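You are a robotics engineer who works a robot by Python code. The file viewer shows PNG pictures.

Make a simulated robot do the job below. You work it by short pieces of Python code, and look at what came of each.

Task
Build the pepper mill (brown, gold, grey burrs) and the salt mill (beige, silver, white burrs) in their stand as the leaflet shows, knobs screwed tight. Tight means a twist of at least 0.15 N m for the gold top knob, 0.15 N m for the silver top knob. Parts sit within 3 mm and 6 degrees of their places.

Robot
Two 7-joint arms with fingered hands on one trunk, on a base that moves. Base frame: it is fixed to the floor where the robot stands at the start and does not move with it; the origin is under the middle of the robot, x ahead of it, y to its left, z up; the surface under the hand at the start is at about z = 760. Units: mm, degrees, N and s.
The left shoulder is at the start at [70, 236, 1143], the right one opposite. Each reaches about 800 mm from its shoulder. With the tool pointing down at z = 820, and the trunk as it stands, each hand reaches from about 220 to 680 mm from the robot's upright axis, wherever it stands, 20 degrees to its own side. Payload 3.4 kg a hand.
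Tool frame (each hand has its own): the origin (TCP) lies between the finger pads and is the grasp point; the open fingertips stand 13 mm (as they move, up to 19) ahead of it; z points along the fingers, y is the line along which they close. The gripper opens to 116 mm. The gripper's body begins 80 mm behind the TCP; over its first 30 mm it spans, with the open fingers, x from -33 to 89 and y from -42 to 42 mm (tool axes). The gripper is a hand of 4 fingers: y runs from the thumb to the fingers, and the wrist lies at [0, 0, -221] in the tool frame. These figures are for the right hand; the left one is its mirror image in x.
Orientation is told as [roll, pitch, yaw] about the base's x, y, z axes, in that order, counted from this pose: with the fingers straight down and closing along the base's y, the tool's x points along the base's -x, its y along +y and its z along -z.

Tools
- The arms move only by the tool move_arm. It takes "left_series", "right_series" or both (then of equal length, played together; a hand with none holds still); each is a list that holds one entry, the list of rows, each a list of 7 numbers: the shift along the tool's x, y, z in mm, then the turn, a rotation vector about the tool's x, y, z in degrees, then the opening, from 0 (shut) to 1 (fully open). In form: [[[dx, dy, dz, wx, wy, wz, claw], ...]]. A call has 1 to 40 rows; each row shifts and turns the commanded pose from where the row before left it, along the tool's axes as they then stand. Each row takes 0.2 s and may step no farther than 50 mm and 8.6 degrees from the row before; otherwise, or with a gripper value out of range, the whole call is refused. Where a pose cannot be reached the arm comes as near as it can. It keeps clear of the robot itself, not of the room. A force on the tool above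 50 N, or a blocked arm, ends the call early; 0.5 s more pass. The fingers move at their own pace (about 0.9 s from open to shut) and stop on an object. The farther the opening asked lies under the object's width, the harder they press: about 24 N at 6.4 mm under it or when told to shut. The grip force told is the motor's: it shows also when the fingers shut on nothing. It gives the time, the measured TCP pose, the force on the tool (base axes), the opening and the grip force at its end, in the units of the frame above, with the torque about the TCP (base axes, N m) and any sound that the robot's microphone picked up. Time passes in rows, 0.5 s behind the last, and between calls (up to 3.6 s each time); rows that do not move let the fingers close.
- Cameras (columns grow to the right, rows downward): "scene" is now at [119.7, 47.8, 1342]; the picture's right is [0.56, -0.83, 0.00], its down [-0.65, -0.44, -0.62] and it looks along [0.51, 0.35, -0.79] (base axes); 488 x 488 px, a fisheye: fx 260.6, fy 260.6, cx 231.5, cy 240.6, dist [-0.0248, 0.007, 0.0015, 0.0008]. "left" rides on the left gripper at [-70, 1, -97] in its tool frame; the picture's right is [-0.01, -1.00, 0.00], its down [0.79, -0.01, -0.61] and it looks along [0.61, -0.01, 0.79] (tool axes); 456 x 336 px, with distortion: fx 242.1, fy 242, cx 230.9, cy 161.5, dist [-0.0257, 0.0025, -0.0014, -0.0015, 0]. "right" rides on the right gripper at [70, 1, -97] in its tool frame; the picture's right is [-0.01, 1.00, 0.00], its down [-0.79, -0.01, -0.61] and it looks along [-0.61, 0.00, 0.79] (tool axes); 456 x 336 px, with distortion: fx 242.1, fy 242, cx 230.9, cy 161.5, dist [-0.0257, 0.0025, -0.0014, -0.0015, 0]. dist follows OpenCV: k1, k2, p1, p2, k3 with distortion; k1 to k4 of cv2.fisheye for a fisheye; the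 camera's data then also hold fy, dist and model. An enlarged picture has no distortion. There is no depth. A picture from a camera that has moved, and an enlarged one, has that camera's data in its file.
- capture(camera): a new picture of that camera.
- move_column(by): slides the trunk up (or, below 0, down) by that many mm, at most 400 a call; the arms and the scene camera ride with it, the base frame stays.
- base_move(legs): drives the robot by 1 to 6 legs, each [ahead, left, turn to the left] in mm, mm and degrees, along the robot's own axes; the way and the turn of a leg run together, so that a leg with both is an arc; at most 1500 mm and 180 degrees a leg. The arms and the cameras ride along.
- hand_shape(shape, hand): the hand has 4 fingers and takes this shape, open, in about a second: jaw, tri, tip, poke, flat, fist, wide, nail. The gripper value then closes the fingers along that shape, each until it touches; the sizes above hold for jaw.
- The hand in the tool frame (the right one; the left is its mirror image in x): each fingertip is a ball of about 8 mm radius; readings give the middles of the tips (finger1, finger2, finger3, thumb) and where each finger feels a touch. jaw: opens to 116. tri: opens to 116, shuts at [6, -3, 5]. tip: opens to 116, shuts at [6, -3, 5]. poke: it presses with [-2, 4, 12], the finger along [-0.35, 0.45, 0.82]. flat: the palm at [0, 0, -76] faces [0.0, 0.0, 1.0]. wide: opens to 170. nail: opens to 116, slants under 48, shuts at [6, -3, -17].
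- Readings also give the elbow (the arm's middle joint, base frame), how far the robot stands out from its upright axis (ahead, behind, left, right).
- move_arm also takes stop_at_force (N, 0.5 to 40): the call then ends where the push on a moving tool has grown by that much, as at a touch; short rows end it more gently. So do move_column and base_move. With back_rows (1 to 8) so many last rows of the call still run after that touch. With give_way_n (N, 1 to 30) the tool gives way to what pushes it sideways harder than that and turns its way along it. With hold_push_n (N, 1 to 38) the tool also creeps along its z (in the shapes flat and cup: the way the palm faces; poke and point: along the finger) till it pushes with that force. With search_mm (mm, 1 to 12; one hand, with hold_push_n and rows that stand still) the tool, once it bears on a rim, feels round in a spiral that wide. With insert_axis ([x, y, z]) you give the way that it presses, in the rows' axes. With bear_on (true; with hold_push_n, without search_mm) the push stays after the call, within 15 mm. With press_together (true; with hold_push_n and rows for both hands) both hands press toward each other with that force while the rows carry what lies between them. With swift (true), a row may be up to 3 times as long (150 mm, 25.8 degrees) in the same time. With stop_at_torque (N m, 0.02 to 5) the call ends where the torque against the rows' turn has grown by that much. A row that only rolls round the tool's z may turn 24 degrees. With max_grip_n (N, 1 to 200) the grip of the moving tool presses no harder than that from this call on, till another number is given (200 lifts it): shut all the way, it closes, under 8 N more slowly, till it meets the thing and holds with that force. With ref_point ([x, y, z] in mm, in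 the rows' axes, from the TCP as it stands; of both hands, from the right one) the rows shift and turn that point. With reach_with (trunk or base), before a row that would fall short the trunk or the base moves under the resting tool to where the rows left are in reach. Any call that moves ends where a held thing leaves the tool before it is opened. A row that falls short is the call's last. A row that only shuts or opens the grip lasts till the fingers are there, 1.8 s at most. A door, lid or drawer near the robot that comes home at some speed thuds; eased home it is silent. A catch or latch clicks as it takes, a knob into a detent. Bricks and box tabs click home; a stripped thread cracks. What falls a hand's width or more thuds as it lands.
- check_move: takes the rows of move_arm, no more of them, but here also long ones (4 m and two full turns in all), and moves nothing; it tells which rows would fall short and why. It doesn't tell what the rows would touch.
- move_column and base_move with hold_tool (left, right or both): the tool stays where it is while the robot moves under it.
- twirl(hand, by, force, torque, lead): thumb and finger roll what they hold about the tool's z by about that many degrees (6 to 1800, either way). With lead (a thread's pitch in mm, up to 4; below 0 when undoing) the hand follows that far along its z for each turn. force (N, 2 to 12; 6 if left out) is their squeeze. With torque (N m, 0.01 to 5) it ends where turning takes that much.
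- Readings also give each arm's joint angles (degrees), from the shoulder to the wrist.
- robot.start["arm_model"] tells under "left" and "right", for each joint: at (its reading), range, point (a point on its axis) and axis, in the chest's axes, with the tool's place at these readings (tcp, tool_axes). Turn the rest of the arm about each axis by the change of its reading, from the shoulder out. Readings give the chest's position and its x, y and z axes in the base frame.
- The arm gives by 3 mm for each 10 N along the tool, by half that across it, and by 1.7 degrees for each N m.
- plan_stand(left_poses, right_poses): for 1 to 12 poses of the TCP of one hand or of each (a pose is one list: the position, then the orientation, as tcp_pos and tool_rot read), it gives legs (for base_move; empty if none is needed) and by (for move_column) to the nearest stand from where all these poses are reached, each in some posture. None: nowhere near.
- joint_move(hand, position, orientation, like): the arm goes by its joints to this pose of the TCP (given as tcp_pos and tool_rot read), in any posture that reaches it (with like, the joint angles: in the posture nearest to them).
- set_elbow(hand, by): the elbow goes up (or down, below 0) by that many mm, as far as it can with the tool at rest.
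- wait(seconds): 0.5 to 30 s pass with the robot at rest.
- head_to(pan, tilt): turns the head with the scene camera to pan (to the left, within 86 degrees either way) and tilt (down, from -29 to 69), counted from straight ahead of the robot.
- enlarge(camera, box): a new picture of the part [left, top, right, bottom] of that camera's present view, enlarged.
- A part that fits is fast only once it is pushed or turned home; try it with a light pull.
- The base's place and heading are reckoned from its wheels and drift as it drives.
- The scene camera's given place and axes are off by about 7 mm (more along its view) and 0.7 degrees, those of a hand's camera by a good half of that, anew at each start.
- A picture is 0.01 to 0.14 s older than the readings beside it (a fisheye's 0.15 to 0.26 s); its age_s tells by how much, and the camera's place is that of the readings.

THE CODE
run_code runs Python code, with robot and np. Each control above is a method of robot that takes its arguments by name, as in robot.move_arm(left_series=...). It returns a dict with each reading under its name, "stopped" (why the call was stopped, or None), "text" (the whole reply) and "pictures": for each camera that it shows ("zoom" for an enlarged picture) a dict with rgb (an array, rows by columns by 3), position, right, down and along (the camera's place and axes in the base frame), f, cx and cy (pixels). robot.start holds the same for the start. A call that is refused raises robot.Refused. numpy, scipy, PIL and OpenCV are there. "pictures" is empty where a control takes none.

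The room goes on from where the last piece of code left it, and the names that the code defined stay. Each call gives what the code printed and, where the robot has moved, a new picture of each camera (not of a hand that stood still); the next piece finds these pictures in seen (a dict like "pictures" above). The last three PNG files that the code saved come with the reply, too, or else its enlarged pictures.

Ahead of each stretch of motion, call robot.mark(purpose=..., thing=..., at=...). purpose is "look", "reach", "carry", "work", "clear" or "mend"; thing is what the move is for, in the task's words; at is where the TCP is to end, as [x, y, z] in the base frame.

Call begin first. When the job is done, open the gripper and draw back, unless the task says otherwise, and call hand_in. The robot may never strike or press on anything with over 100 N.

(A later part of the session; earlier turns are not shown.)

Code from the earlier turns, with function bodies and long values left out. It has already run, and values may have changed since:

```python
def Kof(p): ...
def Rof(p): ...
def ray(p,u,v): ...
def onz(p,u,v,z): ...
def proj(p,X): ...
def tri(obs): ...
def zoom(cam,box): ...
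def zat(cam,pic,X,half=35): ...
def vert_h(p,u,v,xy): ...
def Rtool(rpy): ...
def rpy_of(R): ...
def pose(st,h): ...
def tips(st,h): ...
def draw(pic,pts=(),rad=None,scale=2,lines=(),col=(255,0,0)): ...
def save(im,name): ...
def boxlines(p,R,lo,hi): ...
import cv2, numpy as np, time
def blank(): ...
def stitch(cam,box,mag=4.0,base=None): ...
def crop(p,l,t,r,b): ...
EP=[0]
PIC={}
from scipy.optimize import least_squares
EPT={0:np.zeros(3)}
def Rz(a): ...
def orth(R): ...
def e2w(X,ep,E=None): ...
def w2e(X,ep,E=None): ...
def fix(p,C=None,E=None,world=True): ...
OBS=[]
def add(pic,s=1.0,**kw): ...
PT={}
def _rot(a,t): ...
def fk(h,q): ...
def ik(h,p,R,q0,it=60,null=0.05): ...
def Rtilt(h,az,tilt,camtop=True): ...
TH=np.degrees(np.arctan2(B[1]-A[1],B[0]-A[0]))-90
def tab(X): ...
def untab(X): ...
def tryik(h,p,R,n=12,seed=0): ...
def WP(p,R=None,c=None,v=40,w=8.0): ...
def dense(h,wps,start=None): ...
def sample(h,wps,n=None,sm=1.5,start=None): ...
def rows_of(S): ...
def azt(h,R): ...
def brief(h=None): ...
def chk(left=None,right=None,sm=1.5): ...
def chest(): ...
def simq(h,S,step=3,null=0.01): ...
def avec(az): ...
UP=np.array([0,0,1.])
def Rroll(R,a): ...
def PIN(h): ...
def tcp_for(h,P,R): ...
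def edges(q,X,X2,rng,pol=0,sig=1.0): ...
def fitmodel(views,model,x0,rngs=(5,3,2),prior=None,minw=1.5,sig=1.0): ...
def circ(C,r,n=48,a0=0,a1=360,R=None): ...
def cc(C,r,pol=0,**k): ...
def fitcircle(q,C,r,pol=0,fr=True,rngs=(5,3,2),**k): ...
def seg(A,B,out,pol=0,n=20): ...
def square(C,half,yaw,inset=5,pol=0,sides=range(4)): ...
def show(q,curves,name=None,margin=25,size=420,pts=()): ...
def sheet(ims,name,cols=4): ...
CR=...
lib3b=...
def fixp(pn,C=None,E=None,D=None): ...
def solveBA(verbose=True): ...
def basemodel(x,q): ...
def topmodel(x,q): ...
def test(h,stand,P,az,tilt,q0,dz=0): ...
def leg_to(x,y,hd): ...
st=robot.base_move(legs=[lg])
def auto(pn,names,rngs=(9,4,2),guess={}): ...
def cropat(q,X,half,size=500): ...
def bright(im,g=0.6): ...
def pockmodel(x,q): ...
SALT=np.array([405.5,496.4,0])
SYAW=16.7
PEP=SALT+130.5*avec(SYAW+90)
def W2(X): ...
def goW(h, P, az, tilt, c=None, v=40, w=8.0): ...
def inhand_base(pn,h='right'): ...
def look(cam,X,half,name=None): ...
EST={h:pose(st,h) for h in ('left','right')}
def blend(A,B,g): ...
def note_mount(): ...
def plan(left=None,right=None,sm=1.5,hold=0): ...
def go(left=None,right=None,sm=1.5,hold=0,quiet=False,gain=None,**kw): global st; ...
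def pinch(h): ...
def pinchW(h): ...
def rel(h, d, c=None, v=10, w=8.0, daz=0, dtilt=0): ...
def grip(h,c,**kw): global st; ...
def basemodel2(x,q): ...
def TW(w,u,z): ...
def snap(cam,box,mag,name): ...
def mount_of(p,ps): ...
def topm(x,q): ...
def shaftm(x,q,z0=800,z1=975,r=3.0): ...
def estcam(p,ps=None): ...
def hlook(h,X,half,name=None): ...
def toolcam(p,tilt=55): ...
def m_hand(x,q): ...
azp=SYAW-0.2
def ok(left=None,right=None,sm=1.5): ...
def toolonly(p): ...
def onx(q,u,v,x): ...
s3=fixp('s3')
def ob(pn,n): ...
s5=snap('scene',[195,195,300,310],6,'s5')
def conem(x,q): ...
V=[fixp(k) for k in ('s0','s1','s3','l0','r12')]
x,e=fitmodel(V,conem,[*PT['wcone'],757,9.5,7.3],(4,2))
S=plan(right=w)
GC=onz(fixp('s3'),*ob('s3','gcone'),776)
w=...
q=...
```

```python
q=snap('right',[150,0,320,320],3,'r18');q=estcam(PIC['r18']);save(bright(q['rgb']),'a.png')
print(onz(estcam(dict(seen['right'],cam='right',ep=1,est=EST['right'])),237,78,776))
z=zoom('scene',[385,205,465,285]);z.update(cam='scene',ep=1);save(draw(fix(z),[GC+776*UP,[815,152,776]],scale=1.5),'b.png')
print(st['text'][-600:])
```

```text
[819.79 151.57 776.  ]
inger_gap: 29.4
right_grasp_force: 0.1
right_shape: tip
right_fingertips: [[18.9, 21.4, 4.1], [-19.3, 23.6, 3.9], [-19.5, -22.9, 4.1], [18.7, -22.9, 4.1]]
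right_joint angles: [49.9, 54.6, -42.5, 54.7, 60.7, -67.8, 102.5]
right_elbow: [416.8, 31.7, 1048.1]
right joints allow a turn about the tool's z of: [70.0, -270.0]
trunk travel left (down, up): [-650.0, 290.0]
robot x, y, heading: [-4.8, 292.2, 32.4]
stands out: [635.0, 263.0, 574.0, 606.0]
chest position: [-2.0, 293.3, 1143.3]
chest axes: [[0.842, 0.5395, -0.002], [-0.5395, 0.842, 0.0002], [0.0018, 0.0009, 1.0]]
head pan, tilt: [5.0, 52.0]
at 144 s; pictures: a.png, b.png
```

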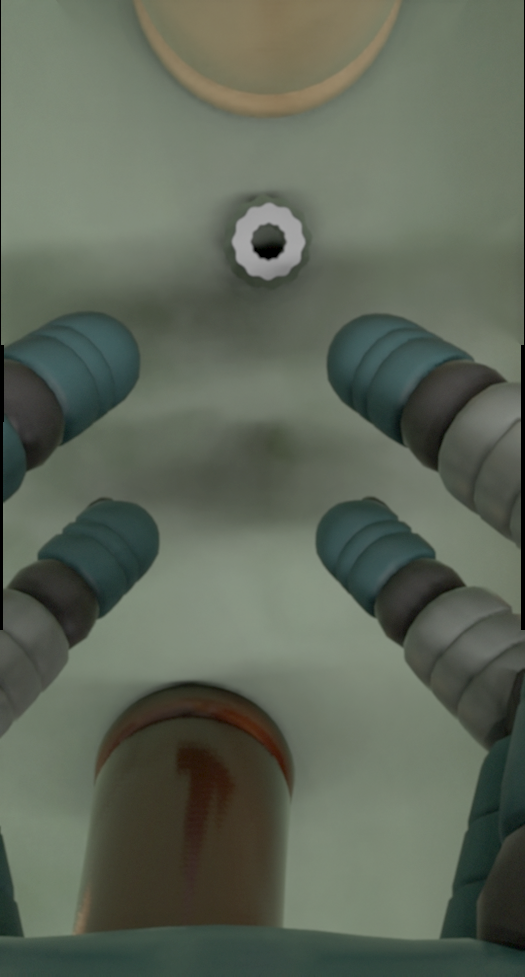

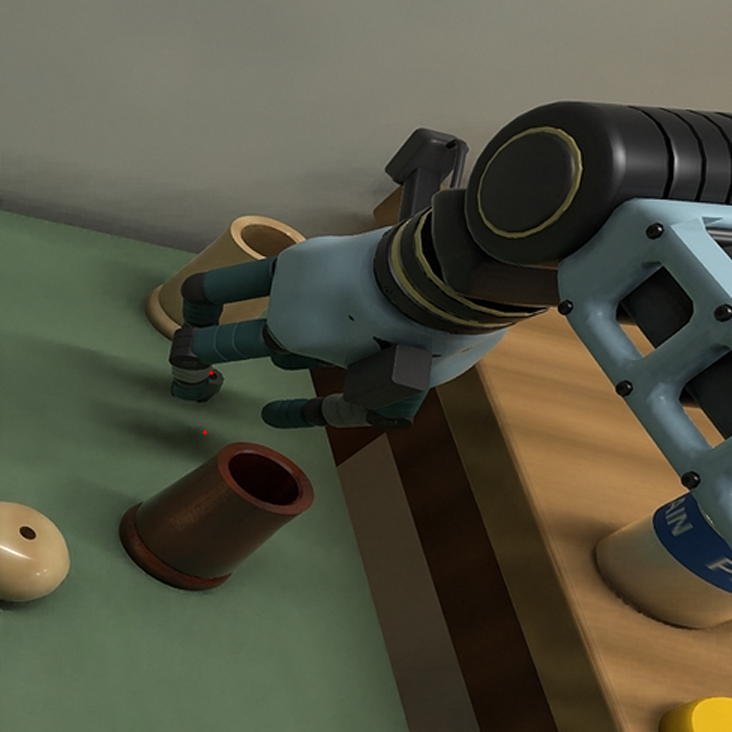

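```python
lib8='''
def hand_spheres(h,T,Tup=None):
    S=[];sx=1 if h=='right' else -1
    for x in (19,-19):
        t=Tup if (x==19 and Tup is not None) else T
        for s in (1,-1):
            J=[(t,5,8),(15.7+(t-5)*.835,-11,8.5),(37+(t-5)*.6+(1.5 if s>0 else 0),-33,11.5),(28,-77,11)]
            for a,b in zip(J[:-1],J[1:]):
                for k in (0,.25,.5,.75): S.append([x,s*(a[0]+k*(b[0]-a[0])),a[1]+k*(b[1]-a[1]),a[2]+k*(b[2]-a[2])])
    for x in (-25,0,25):
        for y in (-34,-17,0,17,34):
            for z in (-84,-100,-115): S.append([x,y,z,9])
    for y in (-9,9):
        for z in (-84,-98,-115): S+= [[-46,y,z,5],[82,y,z,6],[62,y,z,6],[45,y*.5,z*.3-70,6]]
    S+=[[0,0,z,37] for z in (-135,-155,-175)]+[[0,0,-221,56]]
    S=np.array(S,float);S[:,0]*=sx;return S
OBST={}
def set_obst(n,P,r,ztop,z0=760): OBST[n]=(np.array(P[:2],float),r,z0,ztop)
LFR=np.array([532.5,357.8,762.]);LFL=np.array([437.5,769.7,762.]);LTR=np.array([680.2,393.6,1024.])
def clear_pts(X,rad,skip=()):
    out={}
    for n,(c,r,z0,z1) in OBST.items():
        if n in skip: continue
        dr=np.linalg.norm(X[:,:2]-c,axis=1)-r;dz=np.maximum(X[:,2]-z1,z0-X[:,2])
        out[n]=(np.where((dr>0)&(dz>0),np.hypot(dr,dz),np.maximum(dr,dz))-rad).min()
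    if 'leaflet' not in skip:
        a=LFL-LFR;la=np.linalg.norm(a);a=a/la;b=LTR-LFR;b=b-a*(b@a);lb=np.linalg.norm(b);b/=lb;D=X-LFR
        P=np.clip(D@a,0,la)[:,None]*a+np.clip(D@b,0,lb)[:,None]*b;out['leaflet']=(np.linalg.norm(D-P,axis=1)-rad-2).min()
    if 'stand' not in skip:
        D=(X-(SALT+PEP)/2)@Rz(SYAW);e=np.c_[np.maximum(np.abs(D[:,0]+8)-58,0),np.maximum(np.abs(D[:,1])-130,0),np.maximum(X[:,2]-781,0)];out['stand']=(np.linalg.norm(e,axis=1)-rad).min()
    if 'table' not in skip: out['table']=(X[:,2]-760-rad).min()
    return out
def clearance(h,wps,skip=(),T=None,Tup=None,held=None,sm=1.5,lim=15):
    n=len(sample(h,wps,sm=sm,start=EST[h]))-1;S=sample(h,wps,n*4,sm,start=EST[h]);best={}
    for i,(p,R,c) in enumerate(S):
        H=hand_spheres(h,T if T is not None else 8+58*c,Tup);X=e2w(p+H[:,:3]@R.T,EP[0]);rad=H[:,3]
        if held is not None:
            P=e2w(p+R@PIN(h),EP[0]);X=np.vstack([X]+[P+[0,0,z] for z,r in held]);rad=np.r_[rad,[r for z,r in held]]
        for k,d in clear_pts(X,rad,skip).items():
            if d<best.get(k,(1e9,))[0]: best[k]=(d,i/4)
    print(h,'clearance',{k:(round(float(d),1),i) for k,(d,i) in sorted(best.items(),key=lambda a:a[1][0]) if d<lim},'of',n)
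    return min(d for d,i in best.values())
'''
exec(lib8)
for n,r_,zt in (('wcone',9.5,776),('wring',14,777),('gring',14,777),('blow',22.5,833),('ylow',22.5,833),('bup',24,826),('yup',24,826),('smid',24,779),('stop',22,777),('gtop',22,777),('bhead',25,797),('yhead',25,797)): set_obst(n,PT[n],r_,zt)
set_obst('spring1',untab([481,302,0]),6,780);set_obst('sknob',untab([39,664,0]),13,782);set_obst('gknob',untab([43,47,0]),13,782);set_obst('gmid',untab([557,440,0]),24,779)
set_obst('saltshaft',SALT,3,993);set_obst('pepshaft',PEP,3,993);set_obst('saltbase',SALT,36,790);set_obst('pepbase',PEP,36,790)
q=estcam(PIC['r18']);Cc,r_,e=fitcircle(q,[819.8,151.6,776],3.47,1,rngs=(8,3,2));print(Cc,r_,e);GC=np.r_[Cc[:2],0]
yb,r_,e=fitcircle(q,[875.6,163.1,765],24,0,rngs=(10,4,2),a0=130,a1=250);print('beige lower foot',yb,r_,e)
set_obst('gcone',GC,9.5,776)
azg=39
w=[goW('right',GC-25*avec(azg)+828*UP,azg+3,35,0.22,v=20,w=6),goW('right',GC-15*avec(azg)+812*UP,azg,64,0.2,v=20,w=6),goW('right',GC-7*avec(azg)+787*UP,azg,64,0.2,v=15)]
clearance('right',w+[goW('right',GC+769*UP,azg,64,0.2)]);ok(right=w+[goW('right',GC+769*UP,azg,64,0.2)])
```

```text
[819.52 151.36 776.  ] 3.404684726955329 (0.26554377761084075, 1.0)
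beige lower foot [875.6 163.1 765. ] 24.0 (9.0, 0.0)
right clearance {'table': (1.0, 15.0), 'gcone': (2.1, 15.0), 'ylow': (4.4, 15.0), 'blow': (11.1, 14.5)} of 15
15 rows: every row is in reach
at 144 s; pictures: scene
```

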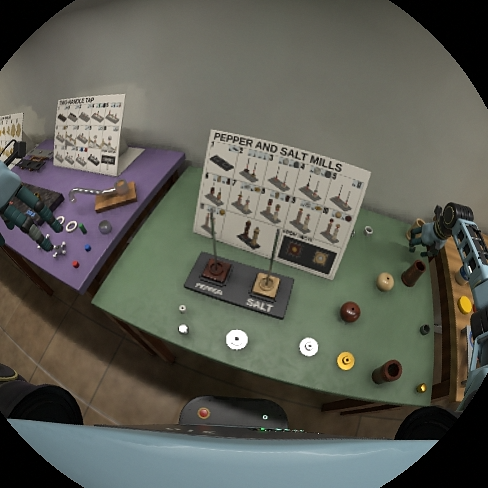

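```python
pts=np.array([onz(q,u,v,763) for u,v in [(136,3),(175,78),(267,116),(360,80),(400,5)]])
s_=least_squares(lambda x:np.linalg.norm(pts[:,:2]-x[:2],axis=1)-x[2],[875,163,24]);print(s_.x,np.linalg.norm(s_.x[:2]-GC[:2]))
go(right=w)
q=hlook('right',GC+776*UP,30,'r19')
Cc,r_,e=fitcircle(q,GC+776*UP,3.47,1,rngs=(25,8,3,2));print(Cc,r_,e,(Cc-pinchW('right'))@Rz(azg));save(show(q,[circ(Cc,r_),circ(Cc,7.06)],margin=120,size=600),'a.png')
```

```text
[869.89 161.87  27.06] 51.46060933951945
right meas-cmd [ 0.27  0.96 -0.37] [-0.39  0.06  0.29]
right [817.9 148.7 805.9] az,tilt,roll [39.23 63.7   0.27] F [-0.3, -0.7, -0.6] T [-0.01, 0.04, -0.01] gap 24.6 grip 0.1 q [21, 50, -9, 50, 111, -33, 19] elb [370.7, 7.1, 983.0]
t 147.6 stopped: None ["right joints allow a turn about the tool's z of: [170.0, -190.0]", 'the right wrist leant on something, up to 6 N']
[816.53 150.91 776.  ] 2.9940245372262035 (0.260833093386278, 0.7037037037037037) [  4.22   1.42 -10.91]
at 148 s; pictures: scene, right, a.png
```

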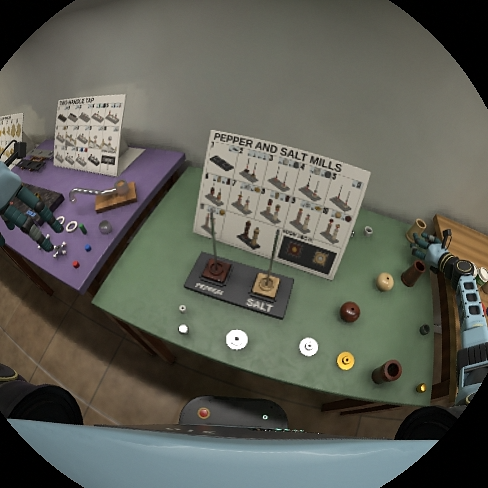

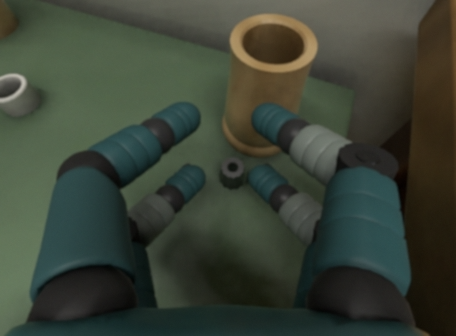

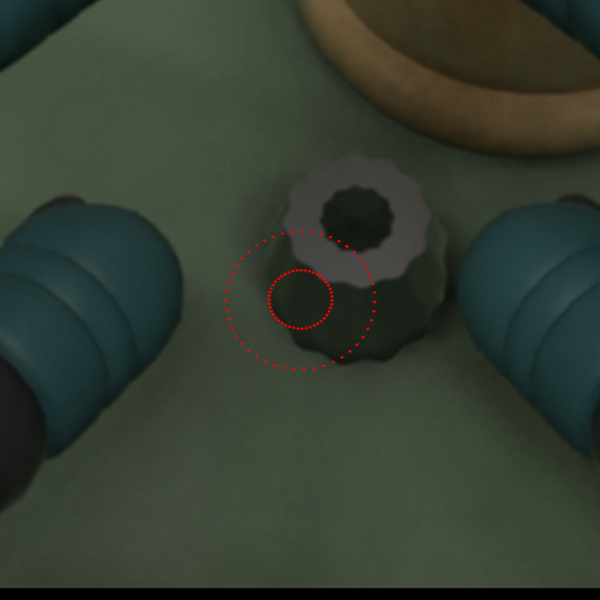

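```python
z=zoom('scene',[395,215,487,345]);z.update(cam='scene',ep=1);PIC['s6']=z
save(draw(fix(z),scale=1.8),'a.png')
print(st['text'][st['text'].find('right_tcp'):])
Cc,r_,e=fitcircle(q,onz(q,*(proj(q,Cc)[0]+np.array([58,-82])*0.615),776),3.47,1,rngs=(10,4,2));print(Cc,r_,e,(Cc-pinchW('right'))@Rz(azg))
save(PIC['s1']['rgb'][480:1200,1150:1560],'b.png')
```

```text
right_tcp_pos: [817.9, 148.7, 805.9]
right_tool_rot: [0.6, 63.7, -140.1]
right_wrist_force: [-0.3, -0.7, -0.6]
right_wrist_torque: [-0.01, 0.04, -0.01]
right_finger_gap: 24.6
right_grasp_force: 0.1
right_shape: tip
right_fingertips: [[18.1, 19.7, 3.9], [-19.2, 19.8, 3.3], [-18.2, -20.2, 4.3], [19.3, -20.1, 5.1]]
right_joint angles: [21.0, 49.6, -9.0, 49.6, 110.7, -33.0, 19.0]
right_elbow: [370.7, 7.1, 983.0]
right joints allow a turn about the tool's z of: [170.0, -190.0]
the right wrist leant on something, up to 6 N
trunk travel left (down, up): [-650.0, 290.0]
robot x, y, heading: [-4.8, 292.2, 32.4]
stands out: [644.0, 263.0, 574.0, 638.0]
chest position: [-2.4, 291.2, 1144.3]
chest axes: [[0.842, 0.5395, -0.0018], [-0.5395, 0.842, 0.0003], [0.0017, 0.0008, 1.0]]
head pan, tilt: [5.0, 52.0]
[826.49 151.95 776.  ] 3.4966275158745113 (0.27309413517177017, 1.0) [ 12.61  -4.05 -10.91]
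at 148 s; pictures: a.png, b.png
```

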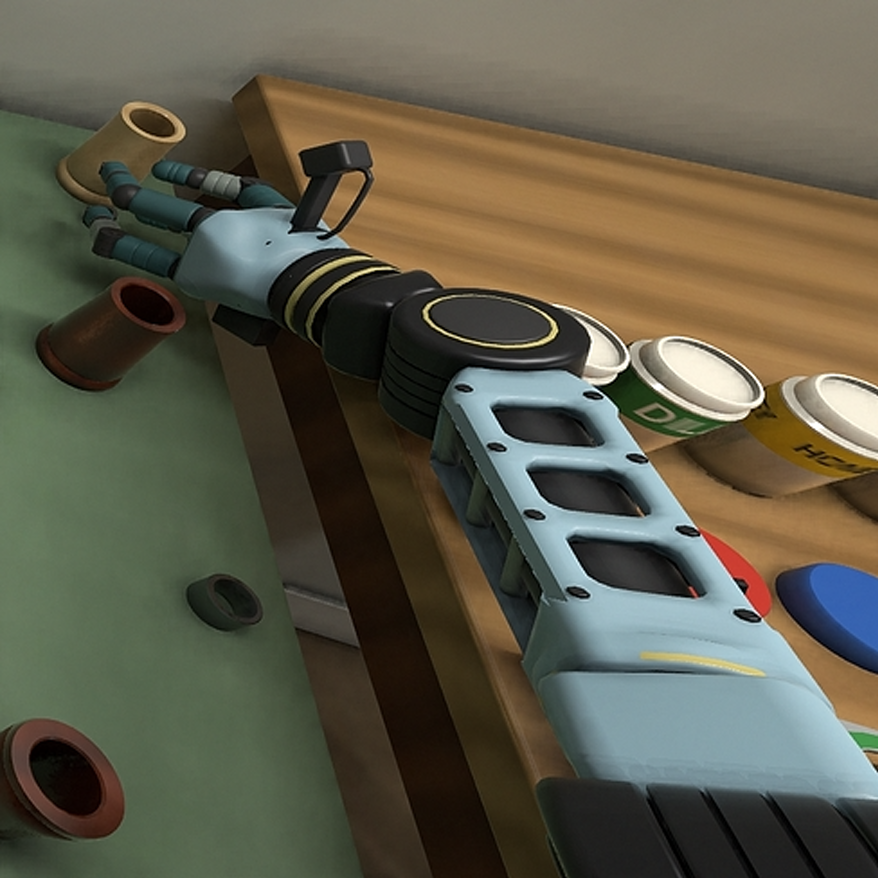

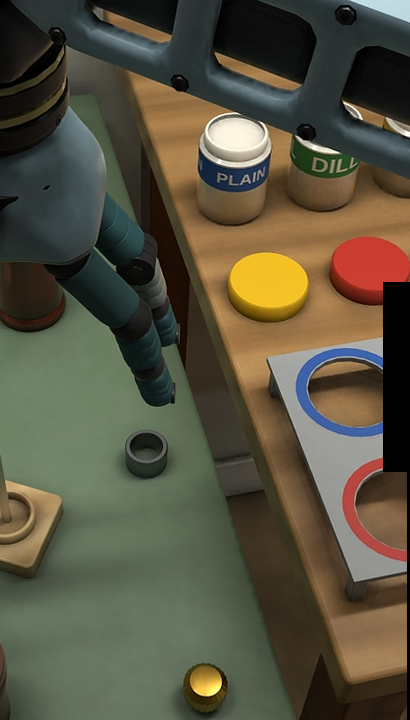

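```python
s6=fix(PIC['s6']);s1=fixp('s1');s2=fixp('s2');r0=fixp('r0');s0=fixp('s0')
X,e=tri([(s2,702,178),(s6,260/1.8,75/1.8)]);print('corner',X,tab(X),e);zn=X[2]
J,e=tri([(s1,1384,612),(r0,24,826)]);print('jar top',J,tab(J),e)
print('front corner',tab(onz(s1,1497,1163,zn)),'jar foot',tab(onz(s1,1384,680,zn)),'edge',tab(onz(s1,1345,750,zn)),tab(onz(s6,570/1.8,860/1.8,zn)))
print('yellow lid',tab(onz(s1,1418,762,zn+12)),'rack',tab(onz(s1,1417,838,zn+25)),tab(onz(s1,1505,1060,zn+25)))
print('dill now',tab(onz(s6,697/1.8,372/1.8,J[2])),'dill then',tab(onz(s1,1477,604,J[2])),'plain right rim now',tab(onz(s6,628/1.8,365/1.8,J[2]-8)))
p,R=EST['right'];print('wrist',tab(e2w(p-221*R[:,2],1)))
im=draw(s6,lines=[circ(J,19),circ(J-9*UP,25),circ(np.r_[J[:2],zn],25),np.array([X,onz(s1,1497,1163,zn)])],scale=1.8);save(im,'a.png')
save(draw(crop(s1,1250,480,1560,860),lines=[circ(J,19),circ(J-9*UP,25),circ(np.r_[J[:2],zn],25)],scale=2),'b.png')
```

```text
corner [966.24 108.29 845.8 ] [632.87 -15.94 845.8 ] [0.01 0.01]
jar top [726.19  -4.4  900.15] [370.28 -52.91 900.15] [0.48 0.48]
front corner [  1.09 -11.13 845.8 ] jar foot [362.15 -54.84 845.8 ] edge [299.7   -9.85 845.8 ] [ 98.28 -14.24 845.8 ]
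yellow lid [267.03 -50.   857.8 ] rack [194.47 -25.91 870.8 ] [ 42.85 -26.25 870.8 ]
dill now [ 363.72 -123.51  900.15] dill then [ 364.12 -117.58  900.15] plain right rim now [ 364.56 -100.8   892.15]
wrist [318.37  -6.59 903.32]
at 148 s; pictures: a.png, b.png
```

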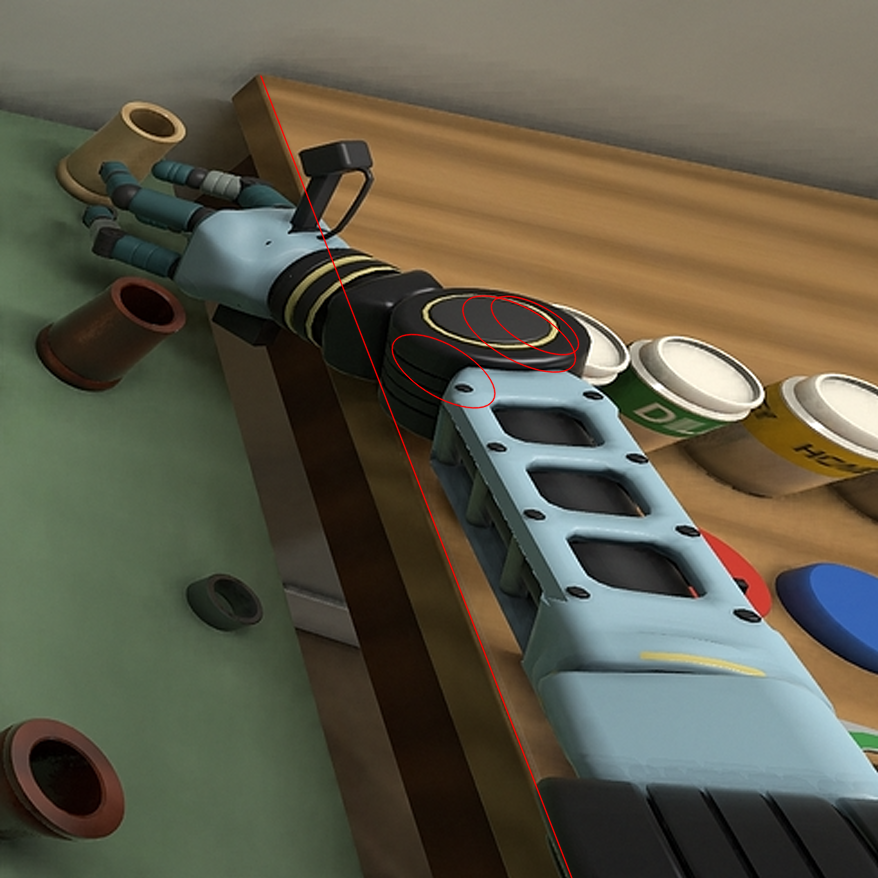

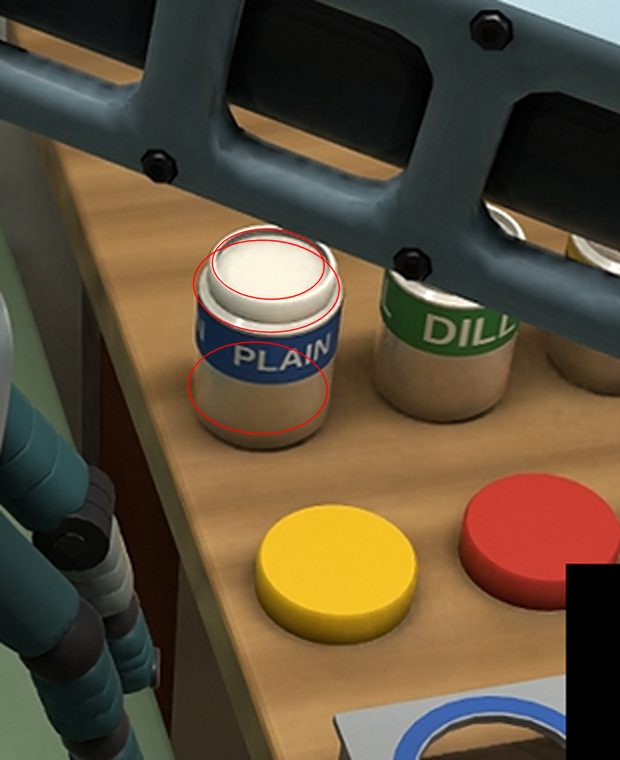

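```python
q=snap('right',[0,0,340,200],3,'r20');qe=estcam(PIC['r20'])
for n in ('ylow','wring'):
    C_,r_,e=fitcircle(qe,PT[n],*CR[n],rngs=(15,6,3,2));print(n,C_-PT[n],r_,e)
C_,r_,e=fitcircle(qe,np.r_[PT['ylow'][:2],762],24.5,0,rngs=(10,4,2),a0=160,a1=260);print('ylow foot',C_,r_,e)
q18=estcam(PIC['r18'])
print('r18 blow rim far edge',onz(q18,193,683,763),onz(q18,96,775,763),onz(q18,295,790,763),PT['blow'])
print('r18 ylow rim',pts)
save(draw(qe,lines=[circ(PT['ylow'],15.8),circ(np.r_[PT['ylow'][:2],763],24.5),circ(PT['wring'],11.1),circ(GC+776*UP,7)],scale=1),'a.png')
save(draw(dict(q18,rgb=bright(q18['rgb'])),lines=[circ(np.r_[PT['blow'][:2],763],24.5),circ(np.r_[PT['ylow'][:2],763],24.5)],scale=.8),'b.png')
```

```text
ylow [-3.72 -0.29  0.  ] 15.58501333824126 (0.14820137908018083, 0.9791666666666666)
wring [-3.29  2.06  0.  ] 11.168268491539541 (0.049232996202684426, 1.0)
ylow foot [876.9  165.62 762.  ] 25.817536757978782 (0.07478665777154828, 0.9523809523809523)
r18 blow rim far edge [709.76 146.87 763.  ] [676.39 167.38 763.  ] [682.57 113.36 763.  ] [684.9  140.93 832.72]
r18 ylow rim [[858.07 186.13 763.  ]
 [846.69 176.27 763.  ]
 [843.77 156.51 763.  ]
 [854.15 139.43 763.  ]
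 [868.61 135.   763.  ]]
at 148 s; pictures: a.png, b.png
```

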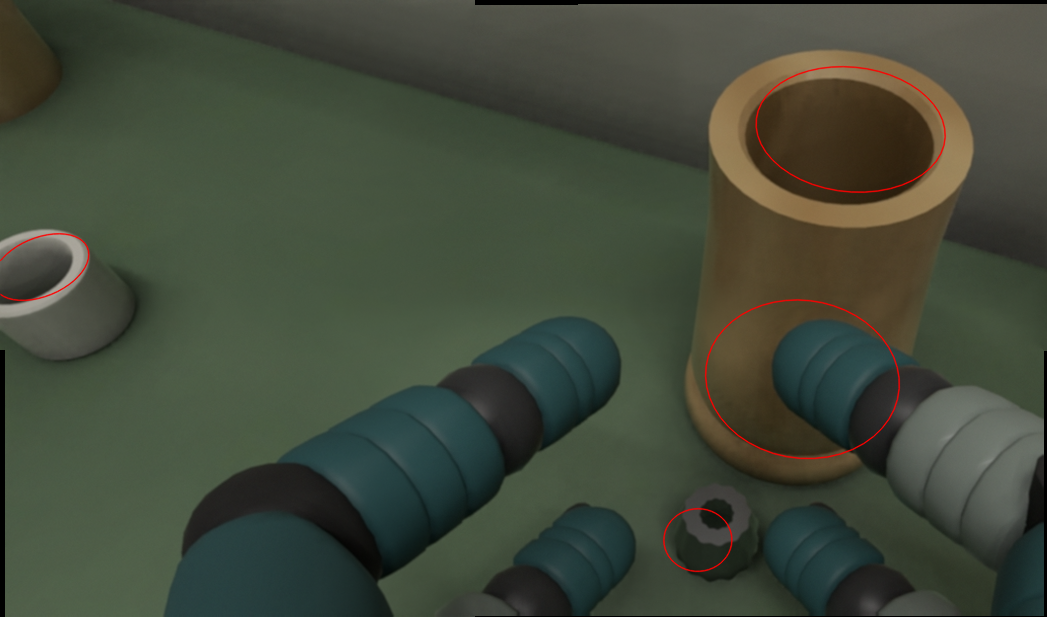

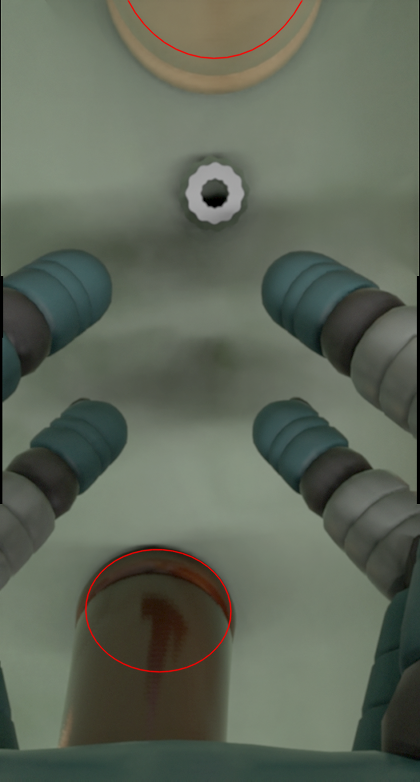

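```python
GC=np.array([826.5,152.0,0]);set_obst('gcone',GC,9.5,776);set_obst('ylow',[871.9,162.8],23.5,833);set_obst('ylowfoot',[871.9,162.8],27.3,767);set_obst('blow',[683,141],23,833);set_obst('blowfoot',[683,141],27.3,767)
set_obst('jar',untab([365,-75,0]),27,905)
_cp=clear_pts
def clear_pts(X,rad,skip=()):
    out=_cp(X,rad,skip);Y=tab(X)
    def boxd(lo,hi): return (np.linalg.norm(np.maximum(np.maximum(np.array(lo)-Y,Y-np.array(hi)),0),axis=1)-rad).min()
    out['nbtable']=boxd([-5,-900,0],[640,-10,847]);out['nbthings']=boxd([35,-900,0],[400,-24,875]);out['wall']=boxd([640,-900,0],[900,2000,3000]);out['purple']=boxd([-5,960,0],[640,2000,880])
    return out
w=[rel('right',22*UP+6*avec(140),v=8),rel('right',70*UP+30*avec(140),v=20),goW('right',TW(470,190,935),62,75,0.25,v=30)]
clearance('right',w)
if ok(right=w):
    robot.mark(purpose='look',thing='second spring behind the leaflet',at=list(W2(TW(470,190,950))))
    go(right=w)
    q=snap('right',[0,0,330,200],3,'r21');save(bright(q['rgb'],0.8),'a.png')
    z=zoom('scene',[405,235,487,317]);z.update(cam='scene',ep=1);PIC['s7']=z
    save(draw(fix(z),lines=[circ(J,19),circ(np.r_[J[:2],zn],25)],scale=1.5),'b.png')
```

```text
right clearance {'nbthings': (-22.8, 0.0), 'nbtable': (-5.7, 0.0), 'jar': (-0.2, 0.0), 'ylow': (6.8, 0.0), 'gcone': (7.2, 0.0), 'blow': (10.5, 2.25)} of 12
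12 rows: every row is in reach
right meas-cmd [0.69 1.72 0.65] [-0.11  0.    0.04]
right [751.1 257.2 955.3] az,tilt,roll [62.09 74.9   0.05] F [-0.1, 0.3, 0.1] T [0.0, 0.04, -0.02] gap 28.7 grip 0.1 q [14, 58, -3, 76, 119, -44, 23] elb [359.9, -30.9, 1007.7]
t 150.6 stopped: None ["right joints allow a turn about the tool's z of: [170.0, -200.0]"]
at 151 s; pictures: scene, right, a.png, b.png
```

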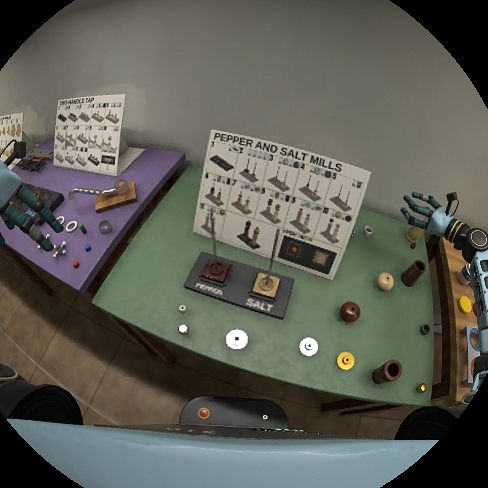

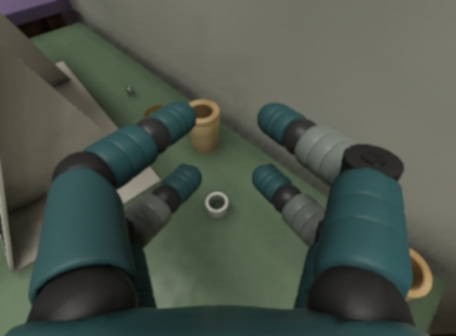

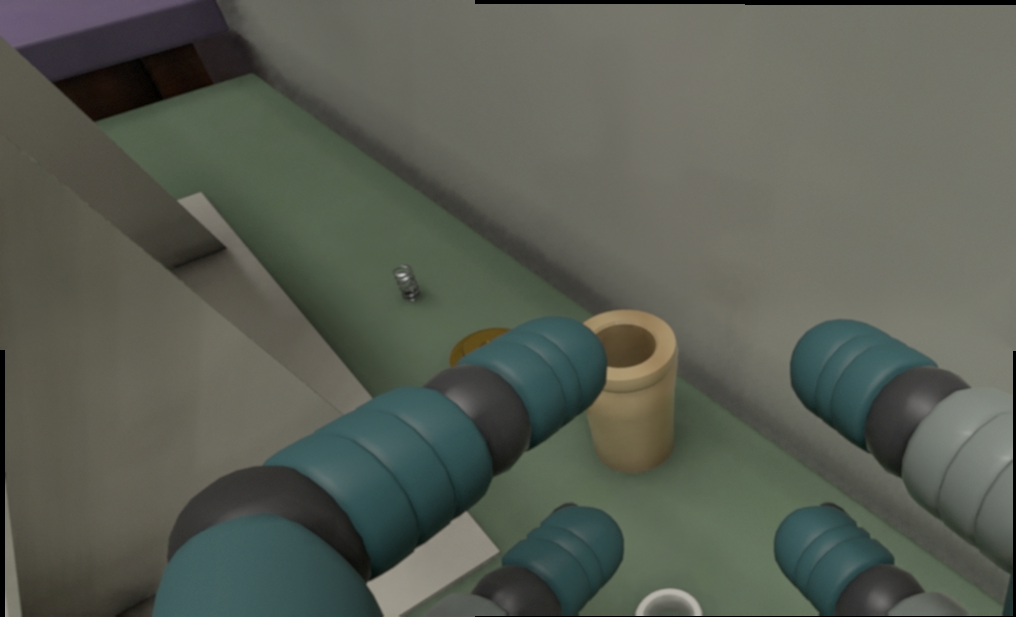

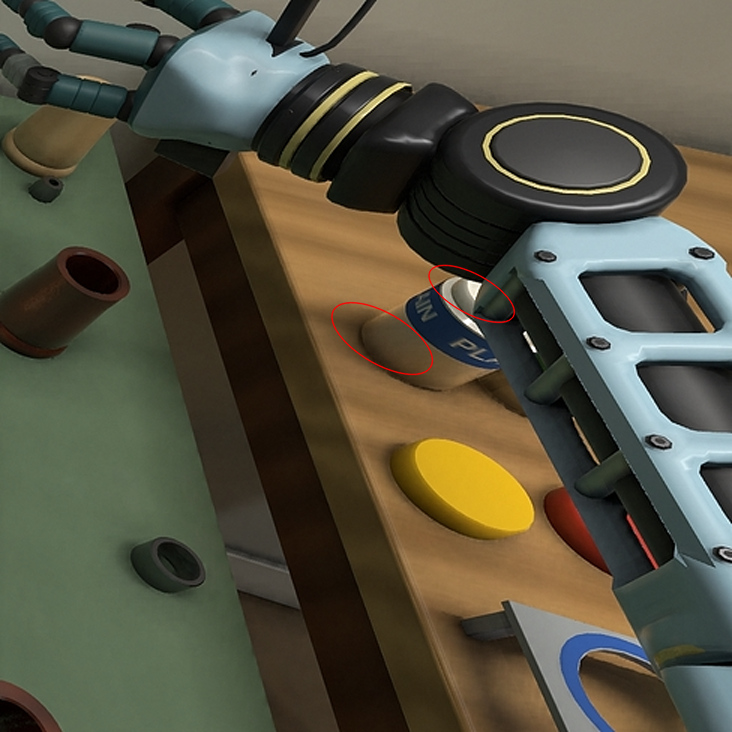

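```python
q=estcam(PIC['r21'])
for n,(u,v,z_) in dict(springfoot=(411,295,760),springtop=(402,272,778),leafBR=(499,551,763),leafBL=(201,193,763),brace2=(225,249,763),brace1=(345,417,763),tabBL=(254,74,760),wall1=(560,297,760),yup=(627,345,825),yupfoot=(632,440,760)).items(): print(n,onz(q,u,v,z_),tab(onz(q,u,v,z_)))
print(tab(LFR),tab(LFL),tab(LTR),tab(PT['leafBR']))
print('gmid',tab(onz(fixp('r0'),935,652,778)),tab(onz(q,452,360,770)),tab(onz(q,495,328,770)))
l0=fixp('l0');print('column front',onz(l0,1190,481,200),onz(l0,1385,481,200),onz(l0,1190,481,120))
print(robot.plan_stand(right_poses=[[*W2(TW(560,575,775)),*rpy_of(Rtilt('right',100,0))]]))
print(robot.plan_stand(right_poses=[[*W2(TW(493,68,775)),*rpy_of(Rtilt('right',13,0))]]))
```

```text
springfoot [731.77 620.93 760.  ] [559.83 543.03 760.  ]
springtop [731.73 619.69 778.  ] [559.42 541.85 778.  ]
leafBR [718.94 403.3  763.  ] [483.46 338.83 763.  ]
leafBL [626.5  809.55 763.  ] [514.8  754.29 763.  ]
brace2 [633.8  725.67 763.  ] [497.07 671.98 763.  ]
brace1 [672.99 526.91 763.  ] [475.97 470.49 763.  ]
tabBL [ 687.94 1012.07  760.  ] [633.18 929.72 760.  ]
wall1 [815.   573.88 760.  ] [625.51 473.54 760.  ]
yup [807.35 439.36 825.  ] [578.57 347.25 825.  ]
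yupfoot [804.3  440.21 760.  ] [575.9  348.96 760.  ]
[291.89 350.28 762.  ] [322.45 771.88 762.  ] [ 443.58  340.98 1024.  ] [482.01 336.79 763.96]
gmid [558.22 444.97 778.  ] [539.44 460.16 770.  ] [572.99 465.99 770.  ]
column front [-87.89  85.71 200.  ] [ -85.1  -135.09  200.  ] [-127.62   63.01  120.  ]
{'stopped': None, 'text': 'legs: [[225.0, 75.0, 0.0], [0.0, 0.0, 15.0]]\nby: -100.0', 'legs': [[225.0, 75.0, 0.0], [0.0, 0.0, 15.0]], 'by': -100.0, 'pictures': {}}
{'stopped': None, 'text': 'legs: [[150.0, -150.0, 0.0]]\nby: 0.0', 'legs': [[150.0, -150.0, 0.0]], 'by': 0.0, 'pictures': {}}
at 151 s; pictures: scene
```

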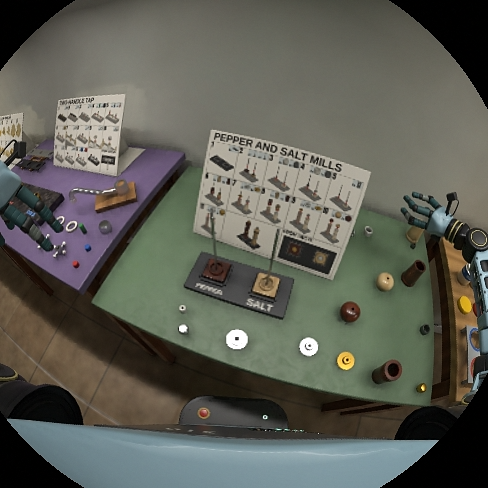

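```python
lib9='''
def drive(w_,u_,hd):
    """stand in table coordinates"""
    global st
    X=W2(untab([w_,u_,0]));before=np.array(st['robot x, y, heading']);c0,R0_=chest()
    lg=leg_to(X[0]-1,X[1]-2,hd+TH-EPT[EP[0]][2]);st=robot.base_move(legs=[lg]);after=np.array(st['robot x, y, heading']);print('leg',lg,'->',after,st['stopped'])
    e=max(EPT)+1;EPT[e]=EPT[EP[0]].copy();EP[0]=e
    dR=Rz(after[2]-before[2])
    for h in EST:
        p=dR@(EST[h][0]-np.r_[before[:2],0])+np.r_[after[:2],0];EST[h]=blend((p,dR@EST[h][1]),pose(st,h),0.5)
    brief()
'''
exec(lib9)
set_obst('spring2',untab([560,543,0]),6,780);set_obst('gmid',untab([557,445,0]),24,779)
print(tab(e2w(np.r_[st['robot x, y, heading'][:2],0],1)))
robot.mark(purpose='reach',thing='grey cone burr',at=list(W2(GC)+775*UP))
drive(-150,425,15)
def FP(h): return np.array([19 if h=='right' else -19,0,5.])
def goF(h,P,az,tilt,c=None,v=40,w=8.):
    R=Rtilt(h,az-EPT[EP[0]][2],tilt);return WP(W2(P)-R@FP(h),R,c,v,w)
w=[goF('right',TW(520,120,900),35,35,0.24),goF('right',GC-6*avec(13)+850*UP,13,2,0.24,v=30),goF('right',GC-2*avec(13)+800*UP,13,0,0.24,v=20)]
clearance('right',w+[goF('right',GC+769*UP,13,0,0.22)]);ok(right=w+[goF('right',GC+769*UP,13,0,0.22)])
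```

```text
[-240.49  448.53    0.  ]
leg [79.32085555291096, -47.44211238148441, -0.19458118909414424] -> [ 87.  295.5  32.6] None
left [ 169.3  778.3 1095.8] az,tilt,roll [-84.16   0.22  -0.2 ] F [0.7, 0.2, 0.7] T [-0.02, 0.02, 0.05] gap 116.0 grip 0.2 q [17, 101, 12, 120, -65, 109, -56] elb [-113.6, 760.3, 1206.1]
right [842.  256.3 956.4] az,tilt,roll [61.89 74.9   0.08] F [0.0, -0.1, 0.3] T [0.0, 0.03, -0.02] gap 28.8 grip 0.1 q [14, 58, -3, 76, 119, -44, 23] elb [451.3, -32.0, 1007.6]
t 152.4 stopped: None []
right clearance {'table': (1.0, 16.0), 'gcone': (3.3, 16.0)} of 16
16 rows: every row is in reach
at 152 s; pictures: scene, right, left
```

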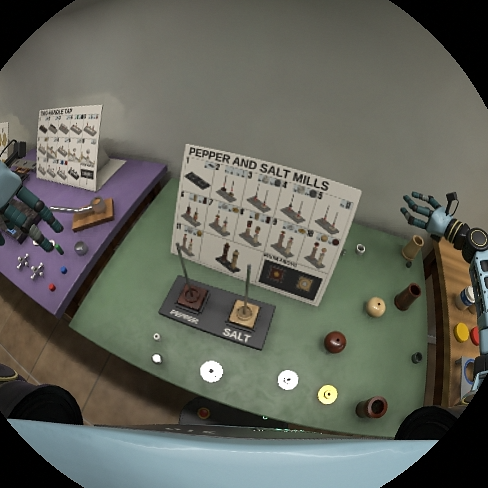

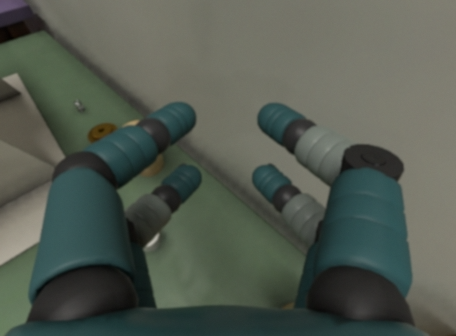

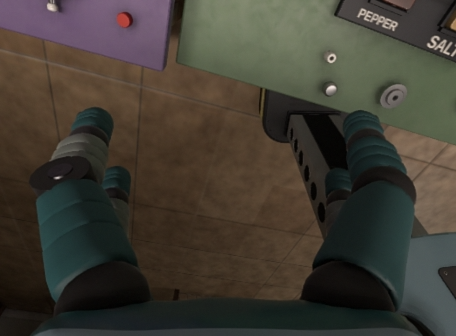

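```python
exec(lib3b.replace("[.25,.25,.25,.04,.04,.04]","[.4,.4,.4,.05,.05,.05]").replace("[.35,.35,.35,.08,.08,.08]","[.9,.9,.9,.15,.15,.15]"))
OBS[:]=[o for o in OBS if o[1]!='gcone']
PIC['s8']=stitch('scene',[140,230,430,425],4)
ims=auto('s8',['wcone','smid','stop','gtop','bhead','yhead','bup','wring','ylow','blow','gring'],rngs=(12,5,2))
snap('left',[310,30,425,115],4,'l2');ims+=auto('l2',['wcone','smid'],rngs=(12,5,2))
snap('right',[55,80,165,162],4,'r22')
ims+=auto('r20',['wring','ylow'],rngs=(14,5,2))+auto('r13',['ylow'],rngs=(20,8,2))+auto('r21',['yup'],rngs=(8,4,2))
P=solveBA();print({n:P[n].round(1).tolist() for n in P});sheet(ims,'a.png',9);save(bright(PIC['r22']['rgb']),'b.png')
```

```text
s8 wcone [-2.56  0.71] r 3.51 True | s8 smid [-2.25  0.56] r 5.02 True | s8 stop [-1.94  0.39] r 3.63 True | s8 gtop [-1.85  0.48] r 3.67 True | s8 bhead [-1.86  0.49] r 3.90 True | s8 yhead [-1.36  0.39] r 3.90 True | s8 bup [-1.39  0.58] r 15.96 True | s8 wring [-0.75  0.87] r 10.99 True | s8 ylow [-0.07  0.63] r 15.60 True | s8 blow [-1.    0.55] r 15.65 True | s8 gring [-1.28  0.29] r 11.19 True | 
l2 wcone [-1.23 -0.89] r 3.48 True | l2 smid [-1.16 -1.08] r 5.09 True | 
r20 wring [-2.17  2.58] r 11.04 True | r20 ylow [-1.45  2.25] r 15.63 True | 
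r13 ylow [-1.03  0.55] r 15.63 True | 
r21 yup [-3.16  0.42] r 15.42 True | 
s0 [ 0.24  0.   -0.12  0.01  0.03  0.02] {}
l0 [ 0.42 -0.38 -0.43  0.06  0.01  0.05] {}
r0 [ 0.18 -0.41 -1.17 -0.04  0.03 -0.12] {}
s1 [-0.22  0.05 -0.09  0.01 -0.05 -0.05] {}
r2 [-0.21  0.53  0.7   0.02 -0.05 -0.  ] {}
s2 [-0.15 -0.26  0.08  0.    0.    0.02] {}
r1 [-0.01 -0.35  0.05  0.02 -0.   -0.  ] {}
r8 [-0.32  0.9   0.02 -0.07  0.02  0.03] {}
s3 [ 0.03  0.05 -0.04  0.01  0.03 -0.01] {}
r12 [-0.08 -0.91 -0.21  0.1  -0.02  0.04] {}
l1 [ 0.13  0.13  0.1  -0.04  0.05 -0.03] {}
s8 [ 0.09  0.11  0.18 -0.03 -0.02  0.02] {}
l2 [-0.43  0.09  0.11 -0.03 -0.06 -0.05] {}
r20 [ 0.36  0.3   0.11 -0.02  0.03  0.01] {}
r13 [-0.36  0.14  0.31 -0.02 -0.04 -0.01] {}
r21 [ 0.53 -0.25  0.    0.04  0.09  0.02] {}
scene [-2.86 -9.4   5.19  0.81  0.27  0.53] +- [0.79 0.83 1.13 0.07 0.07 0.08]
left [ 2.01 -2.35 -7.79 -0.09  0.05 -0.18] +- [1.44 2.05 1.34 0.26 0.14 0.14]
right [ 1.17 -0.94 -1.53  0.13  0.53 -0.2 ] +- [0.59 0.57 1.43 0.11 0.11 0.12]
ep 1 [-0.35  1.37 -0.1 ]
ep 2 [ 1.56  1.43 -0.14]
{'P1': [302.9, 634.8, 775.4], 'R1': [323.1, 570.1, 775.4], 'T1': [372.6, 452.9, 775.4], 'bhead': [467.0, 279.0, 796.6], 'blow': [684.0, 140.8, 832.8], 'btip': [812.3, 245.4, 977.2], 'bup': [364.2, 128.0, 824.9], 'gring': [547.1, 41.8, 776.7], 'gtop': [352.2, 230.7, 776.8], 'leafBR': [716.8, 400.0, 764.8], 'leafFL': [437.4, 768.0, 764.8], 'leafFR': [531.7, 357.1, 764.9], 'leafTR': [679.3, 392.7, 1023.9], 'smid': [255.3, 473.6, 778.7], 'stop': [335.3, 327.4, 776.8], 'wcone': [238.4, 622.3, 774.9], 'wring': [772.8, 326.0, 776.7], 'yhead': [611.4, 218.8, 796.7], 'ylow': [874.1, 162.9, 832.8], 'ytip': [485.2, 125.2, 977.2], 'yup': [807.7, 439.4, 824.9]}
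at 152 s; pictures: a.png, b.png
```

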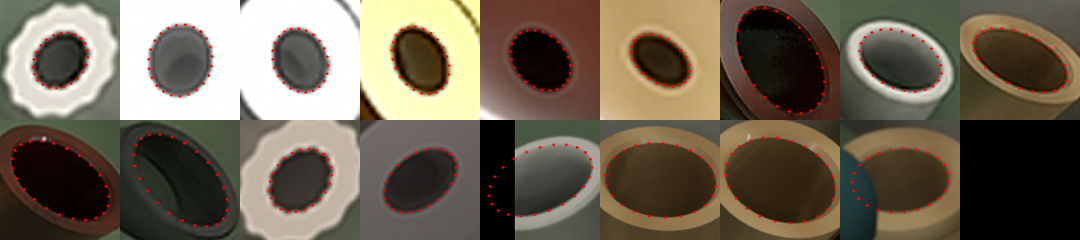

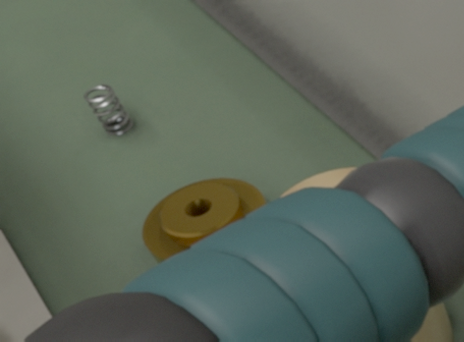

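```python
s8=fixp('s8');s8['rgb']=bright(s8['rgb'])
Cc,r_,e=fitcircle(s8,GC+776*UP,3.47,1,rngs=(8,4,2));print(Cc,r_,e)
q=estcam(PIC['r22']);SP2=(onz(q,118,124,760)+onz(q,99,95,778))/2;GM=onz(q,198,208,779);print('spring2',SP2,tab(SP2),'gmid',GM,tab(GM))
for n in ('blow','ylow'): set_obst(n,PT[n],23,833);set_obst(n+'foot',PT[n],27.3,767)
GC=np.r_[Cc[:2],0]
w=[goF('right',TW(520,120,900),35,35,0.24),goF('right',GC-6*avec(13)+850*UP,13,2,0.24,v=30),goF('right',GC-2*avec(13)+795*UP,13,0,0.24,v=20)]
go(right=w)
q=hlook('right',GC+776*UP,25,'r23');q['rgb']=bright(q['rgb'])
Cc,r_,e=fitcircle(q,GC+776*UP,3.47,1,rngs=(25,8,3,2));print(Cc,r_,e);save(show(q,[circ(Cc,r_),circ(Cc,7.06)],margin=120,size=450),'a.png')
```

```text
[828.63 152.55 776.  ] 3.265058304181765 (0.0851466016872644, 1.0)
spring2 [734.84 622.26 769.  ] [563.16 543.39 769.  ] gmid [760.23 527.2  779.  ] [559.42 445.07 779.  ]
right meas-cmd [-0.04 -2.91 -0.3 ] [0.   0.   0.16]
right [806.2 145.5 799.7] az,tilt,roll [0. 0. 0.] F [0.3, 0.7, -0.5] T [-0.01, 0.0, 0.0] gap 28.4 grip 0.2 q [50, 50, -37, 51, 58, -90, 99] elb [513.5, 52.9, 1039.7]
t 156.0 stopped: None ["right joints allow a turn about the tool's z of: [80.0, -270.0]"]
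[828.81 152.27 776.  ] 2.050653778937378 (0.824425865369928, 0.5675675675675675)
at 156 s; pictures: scene, right, a.png
```

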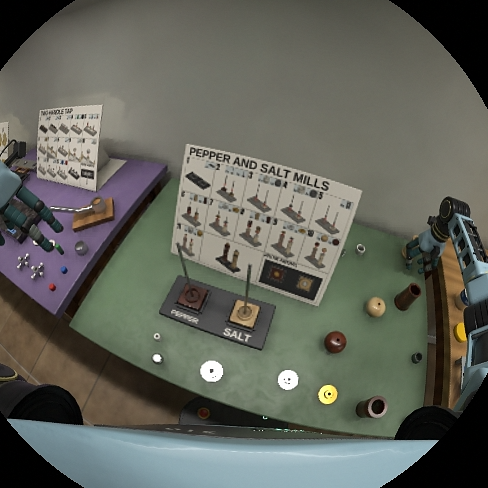

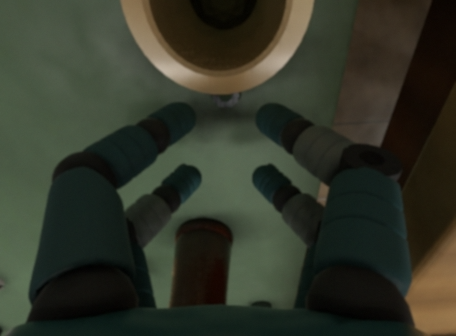

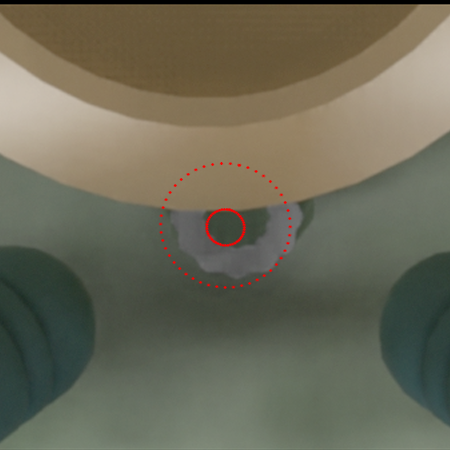

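```python
x,e=fitmodel([q],lambda x,q:[cc([x[0],x[1],776],7.06,0,a0=13+110,a1=13+250),cc([x[0],x[1],776],3.47,0,a0=13+110,a1=13+250)],GC[:2]+1.0*avec(13)[:2]-1.3*avec(103)[:2],(4,2));print(x,e)
GC=np.r_[x,0]
go(right=[goF('right',GC+783*UP,13,0,0.22,v=5),goF('right',GC+769.3*UP,13,0,0.22,v=4)],sm=0.5,stop_at_force=3)
q=hlook('right',GC+772*UP,25,'r24');im1=show(dict(q,rgb=bright(q['rgb'])),[circ(GC+776*UP,7.06)],margin=150,size=450)
grip('right',0.04,max_grip_n=5)
q=hlook('right',GC+772*UP,25,'r25');im2=show(dict(q,rgb=bright(q['rgb'])),[circ(GC+776*UP,7.06)],margin=150,size=450);sheet([im1,im2],'a.png')
```

```text
[830.23 151.38] (0.6185189094544409, 0.75)
right meas-cmd [-0.29 -0.8   0.3 ] [0.   0.   0.16]
right [809.5 146.9 774.6] az,tilt,roll [0. 0. 0.] F [-0.3, 0.1, -0.1] T [-0.01, 0.0, -0.01] gap 26.1 grip 0.1 q [50, 47, -37, 45, 57, -86, 97] elb [515.7, 65.4, 1034.5]
t 158.0 stopped: None ["right joints allow a turn about the tool's z of: [80.0, -270.0]"]
right [809.7 146.8 775. ] az,tilt,roll [13.3  0.1  0. ] F [0.9, 0.4, 0.4] T [0.01, -0.01, 0.01] gap 11.7 grip 4.8 q [51, 47, -37, 45, 57, -86, 97] elb [515.7, 66.3, 1035.7]
t 159.2 stopped: None ['right_touch: [[18.8, 8.8, 6.2], -, -, [18.9, -9.6, 6.2]]', "right joints allow a turn about the tool's z of: [80.0, -270.0]"]
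[[19.4, 15.1, 5.2], [-19.2, 7.3, 2.1], [-19.0, -8.0, 2.0], [19.1, -14.6, 4.7]]
at 159 s; pictures: scene, right, a.png
```

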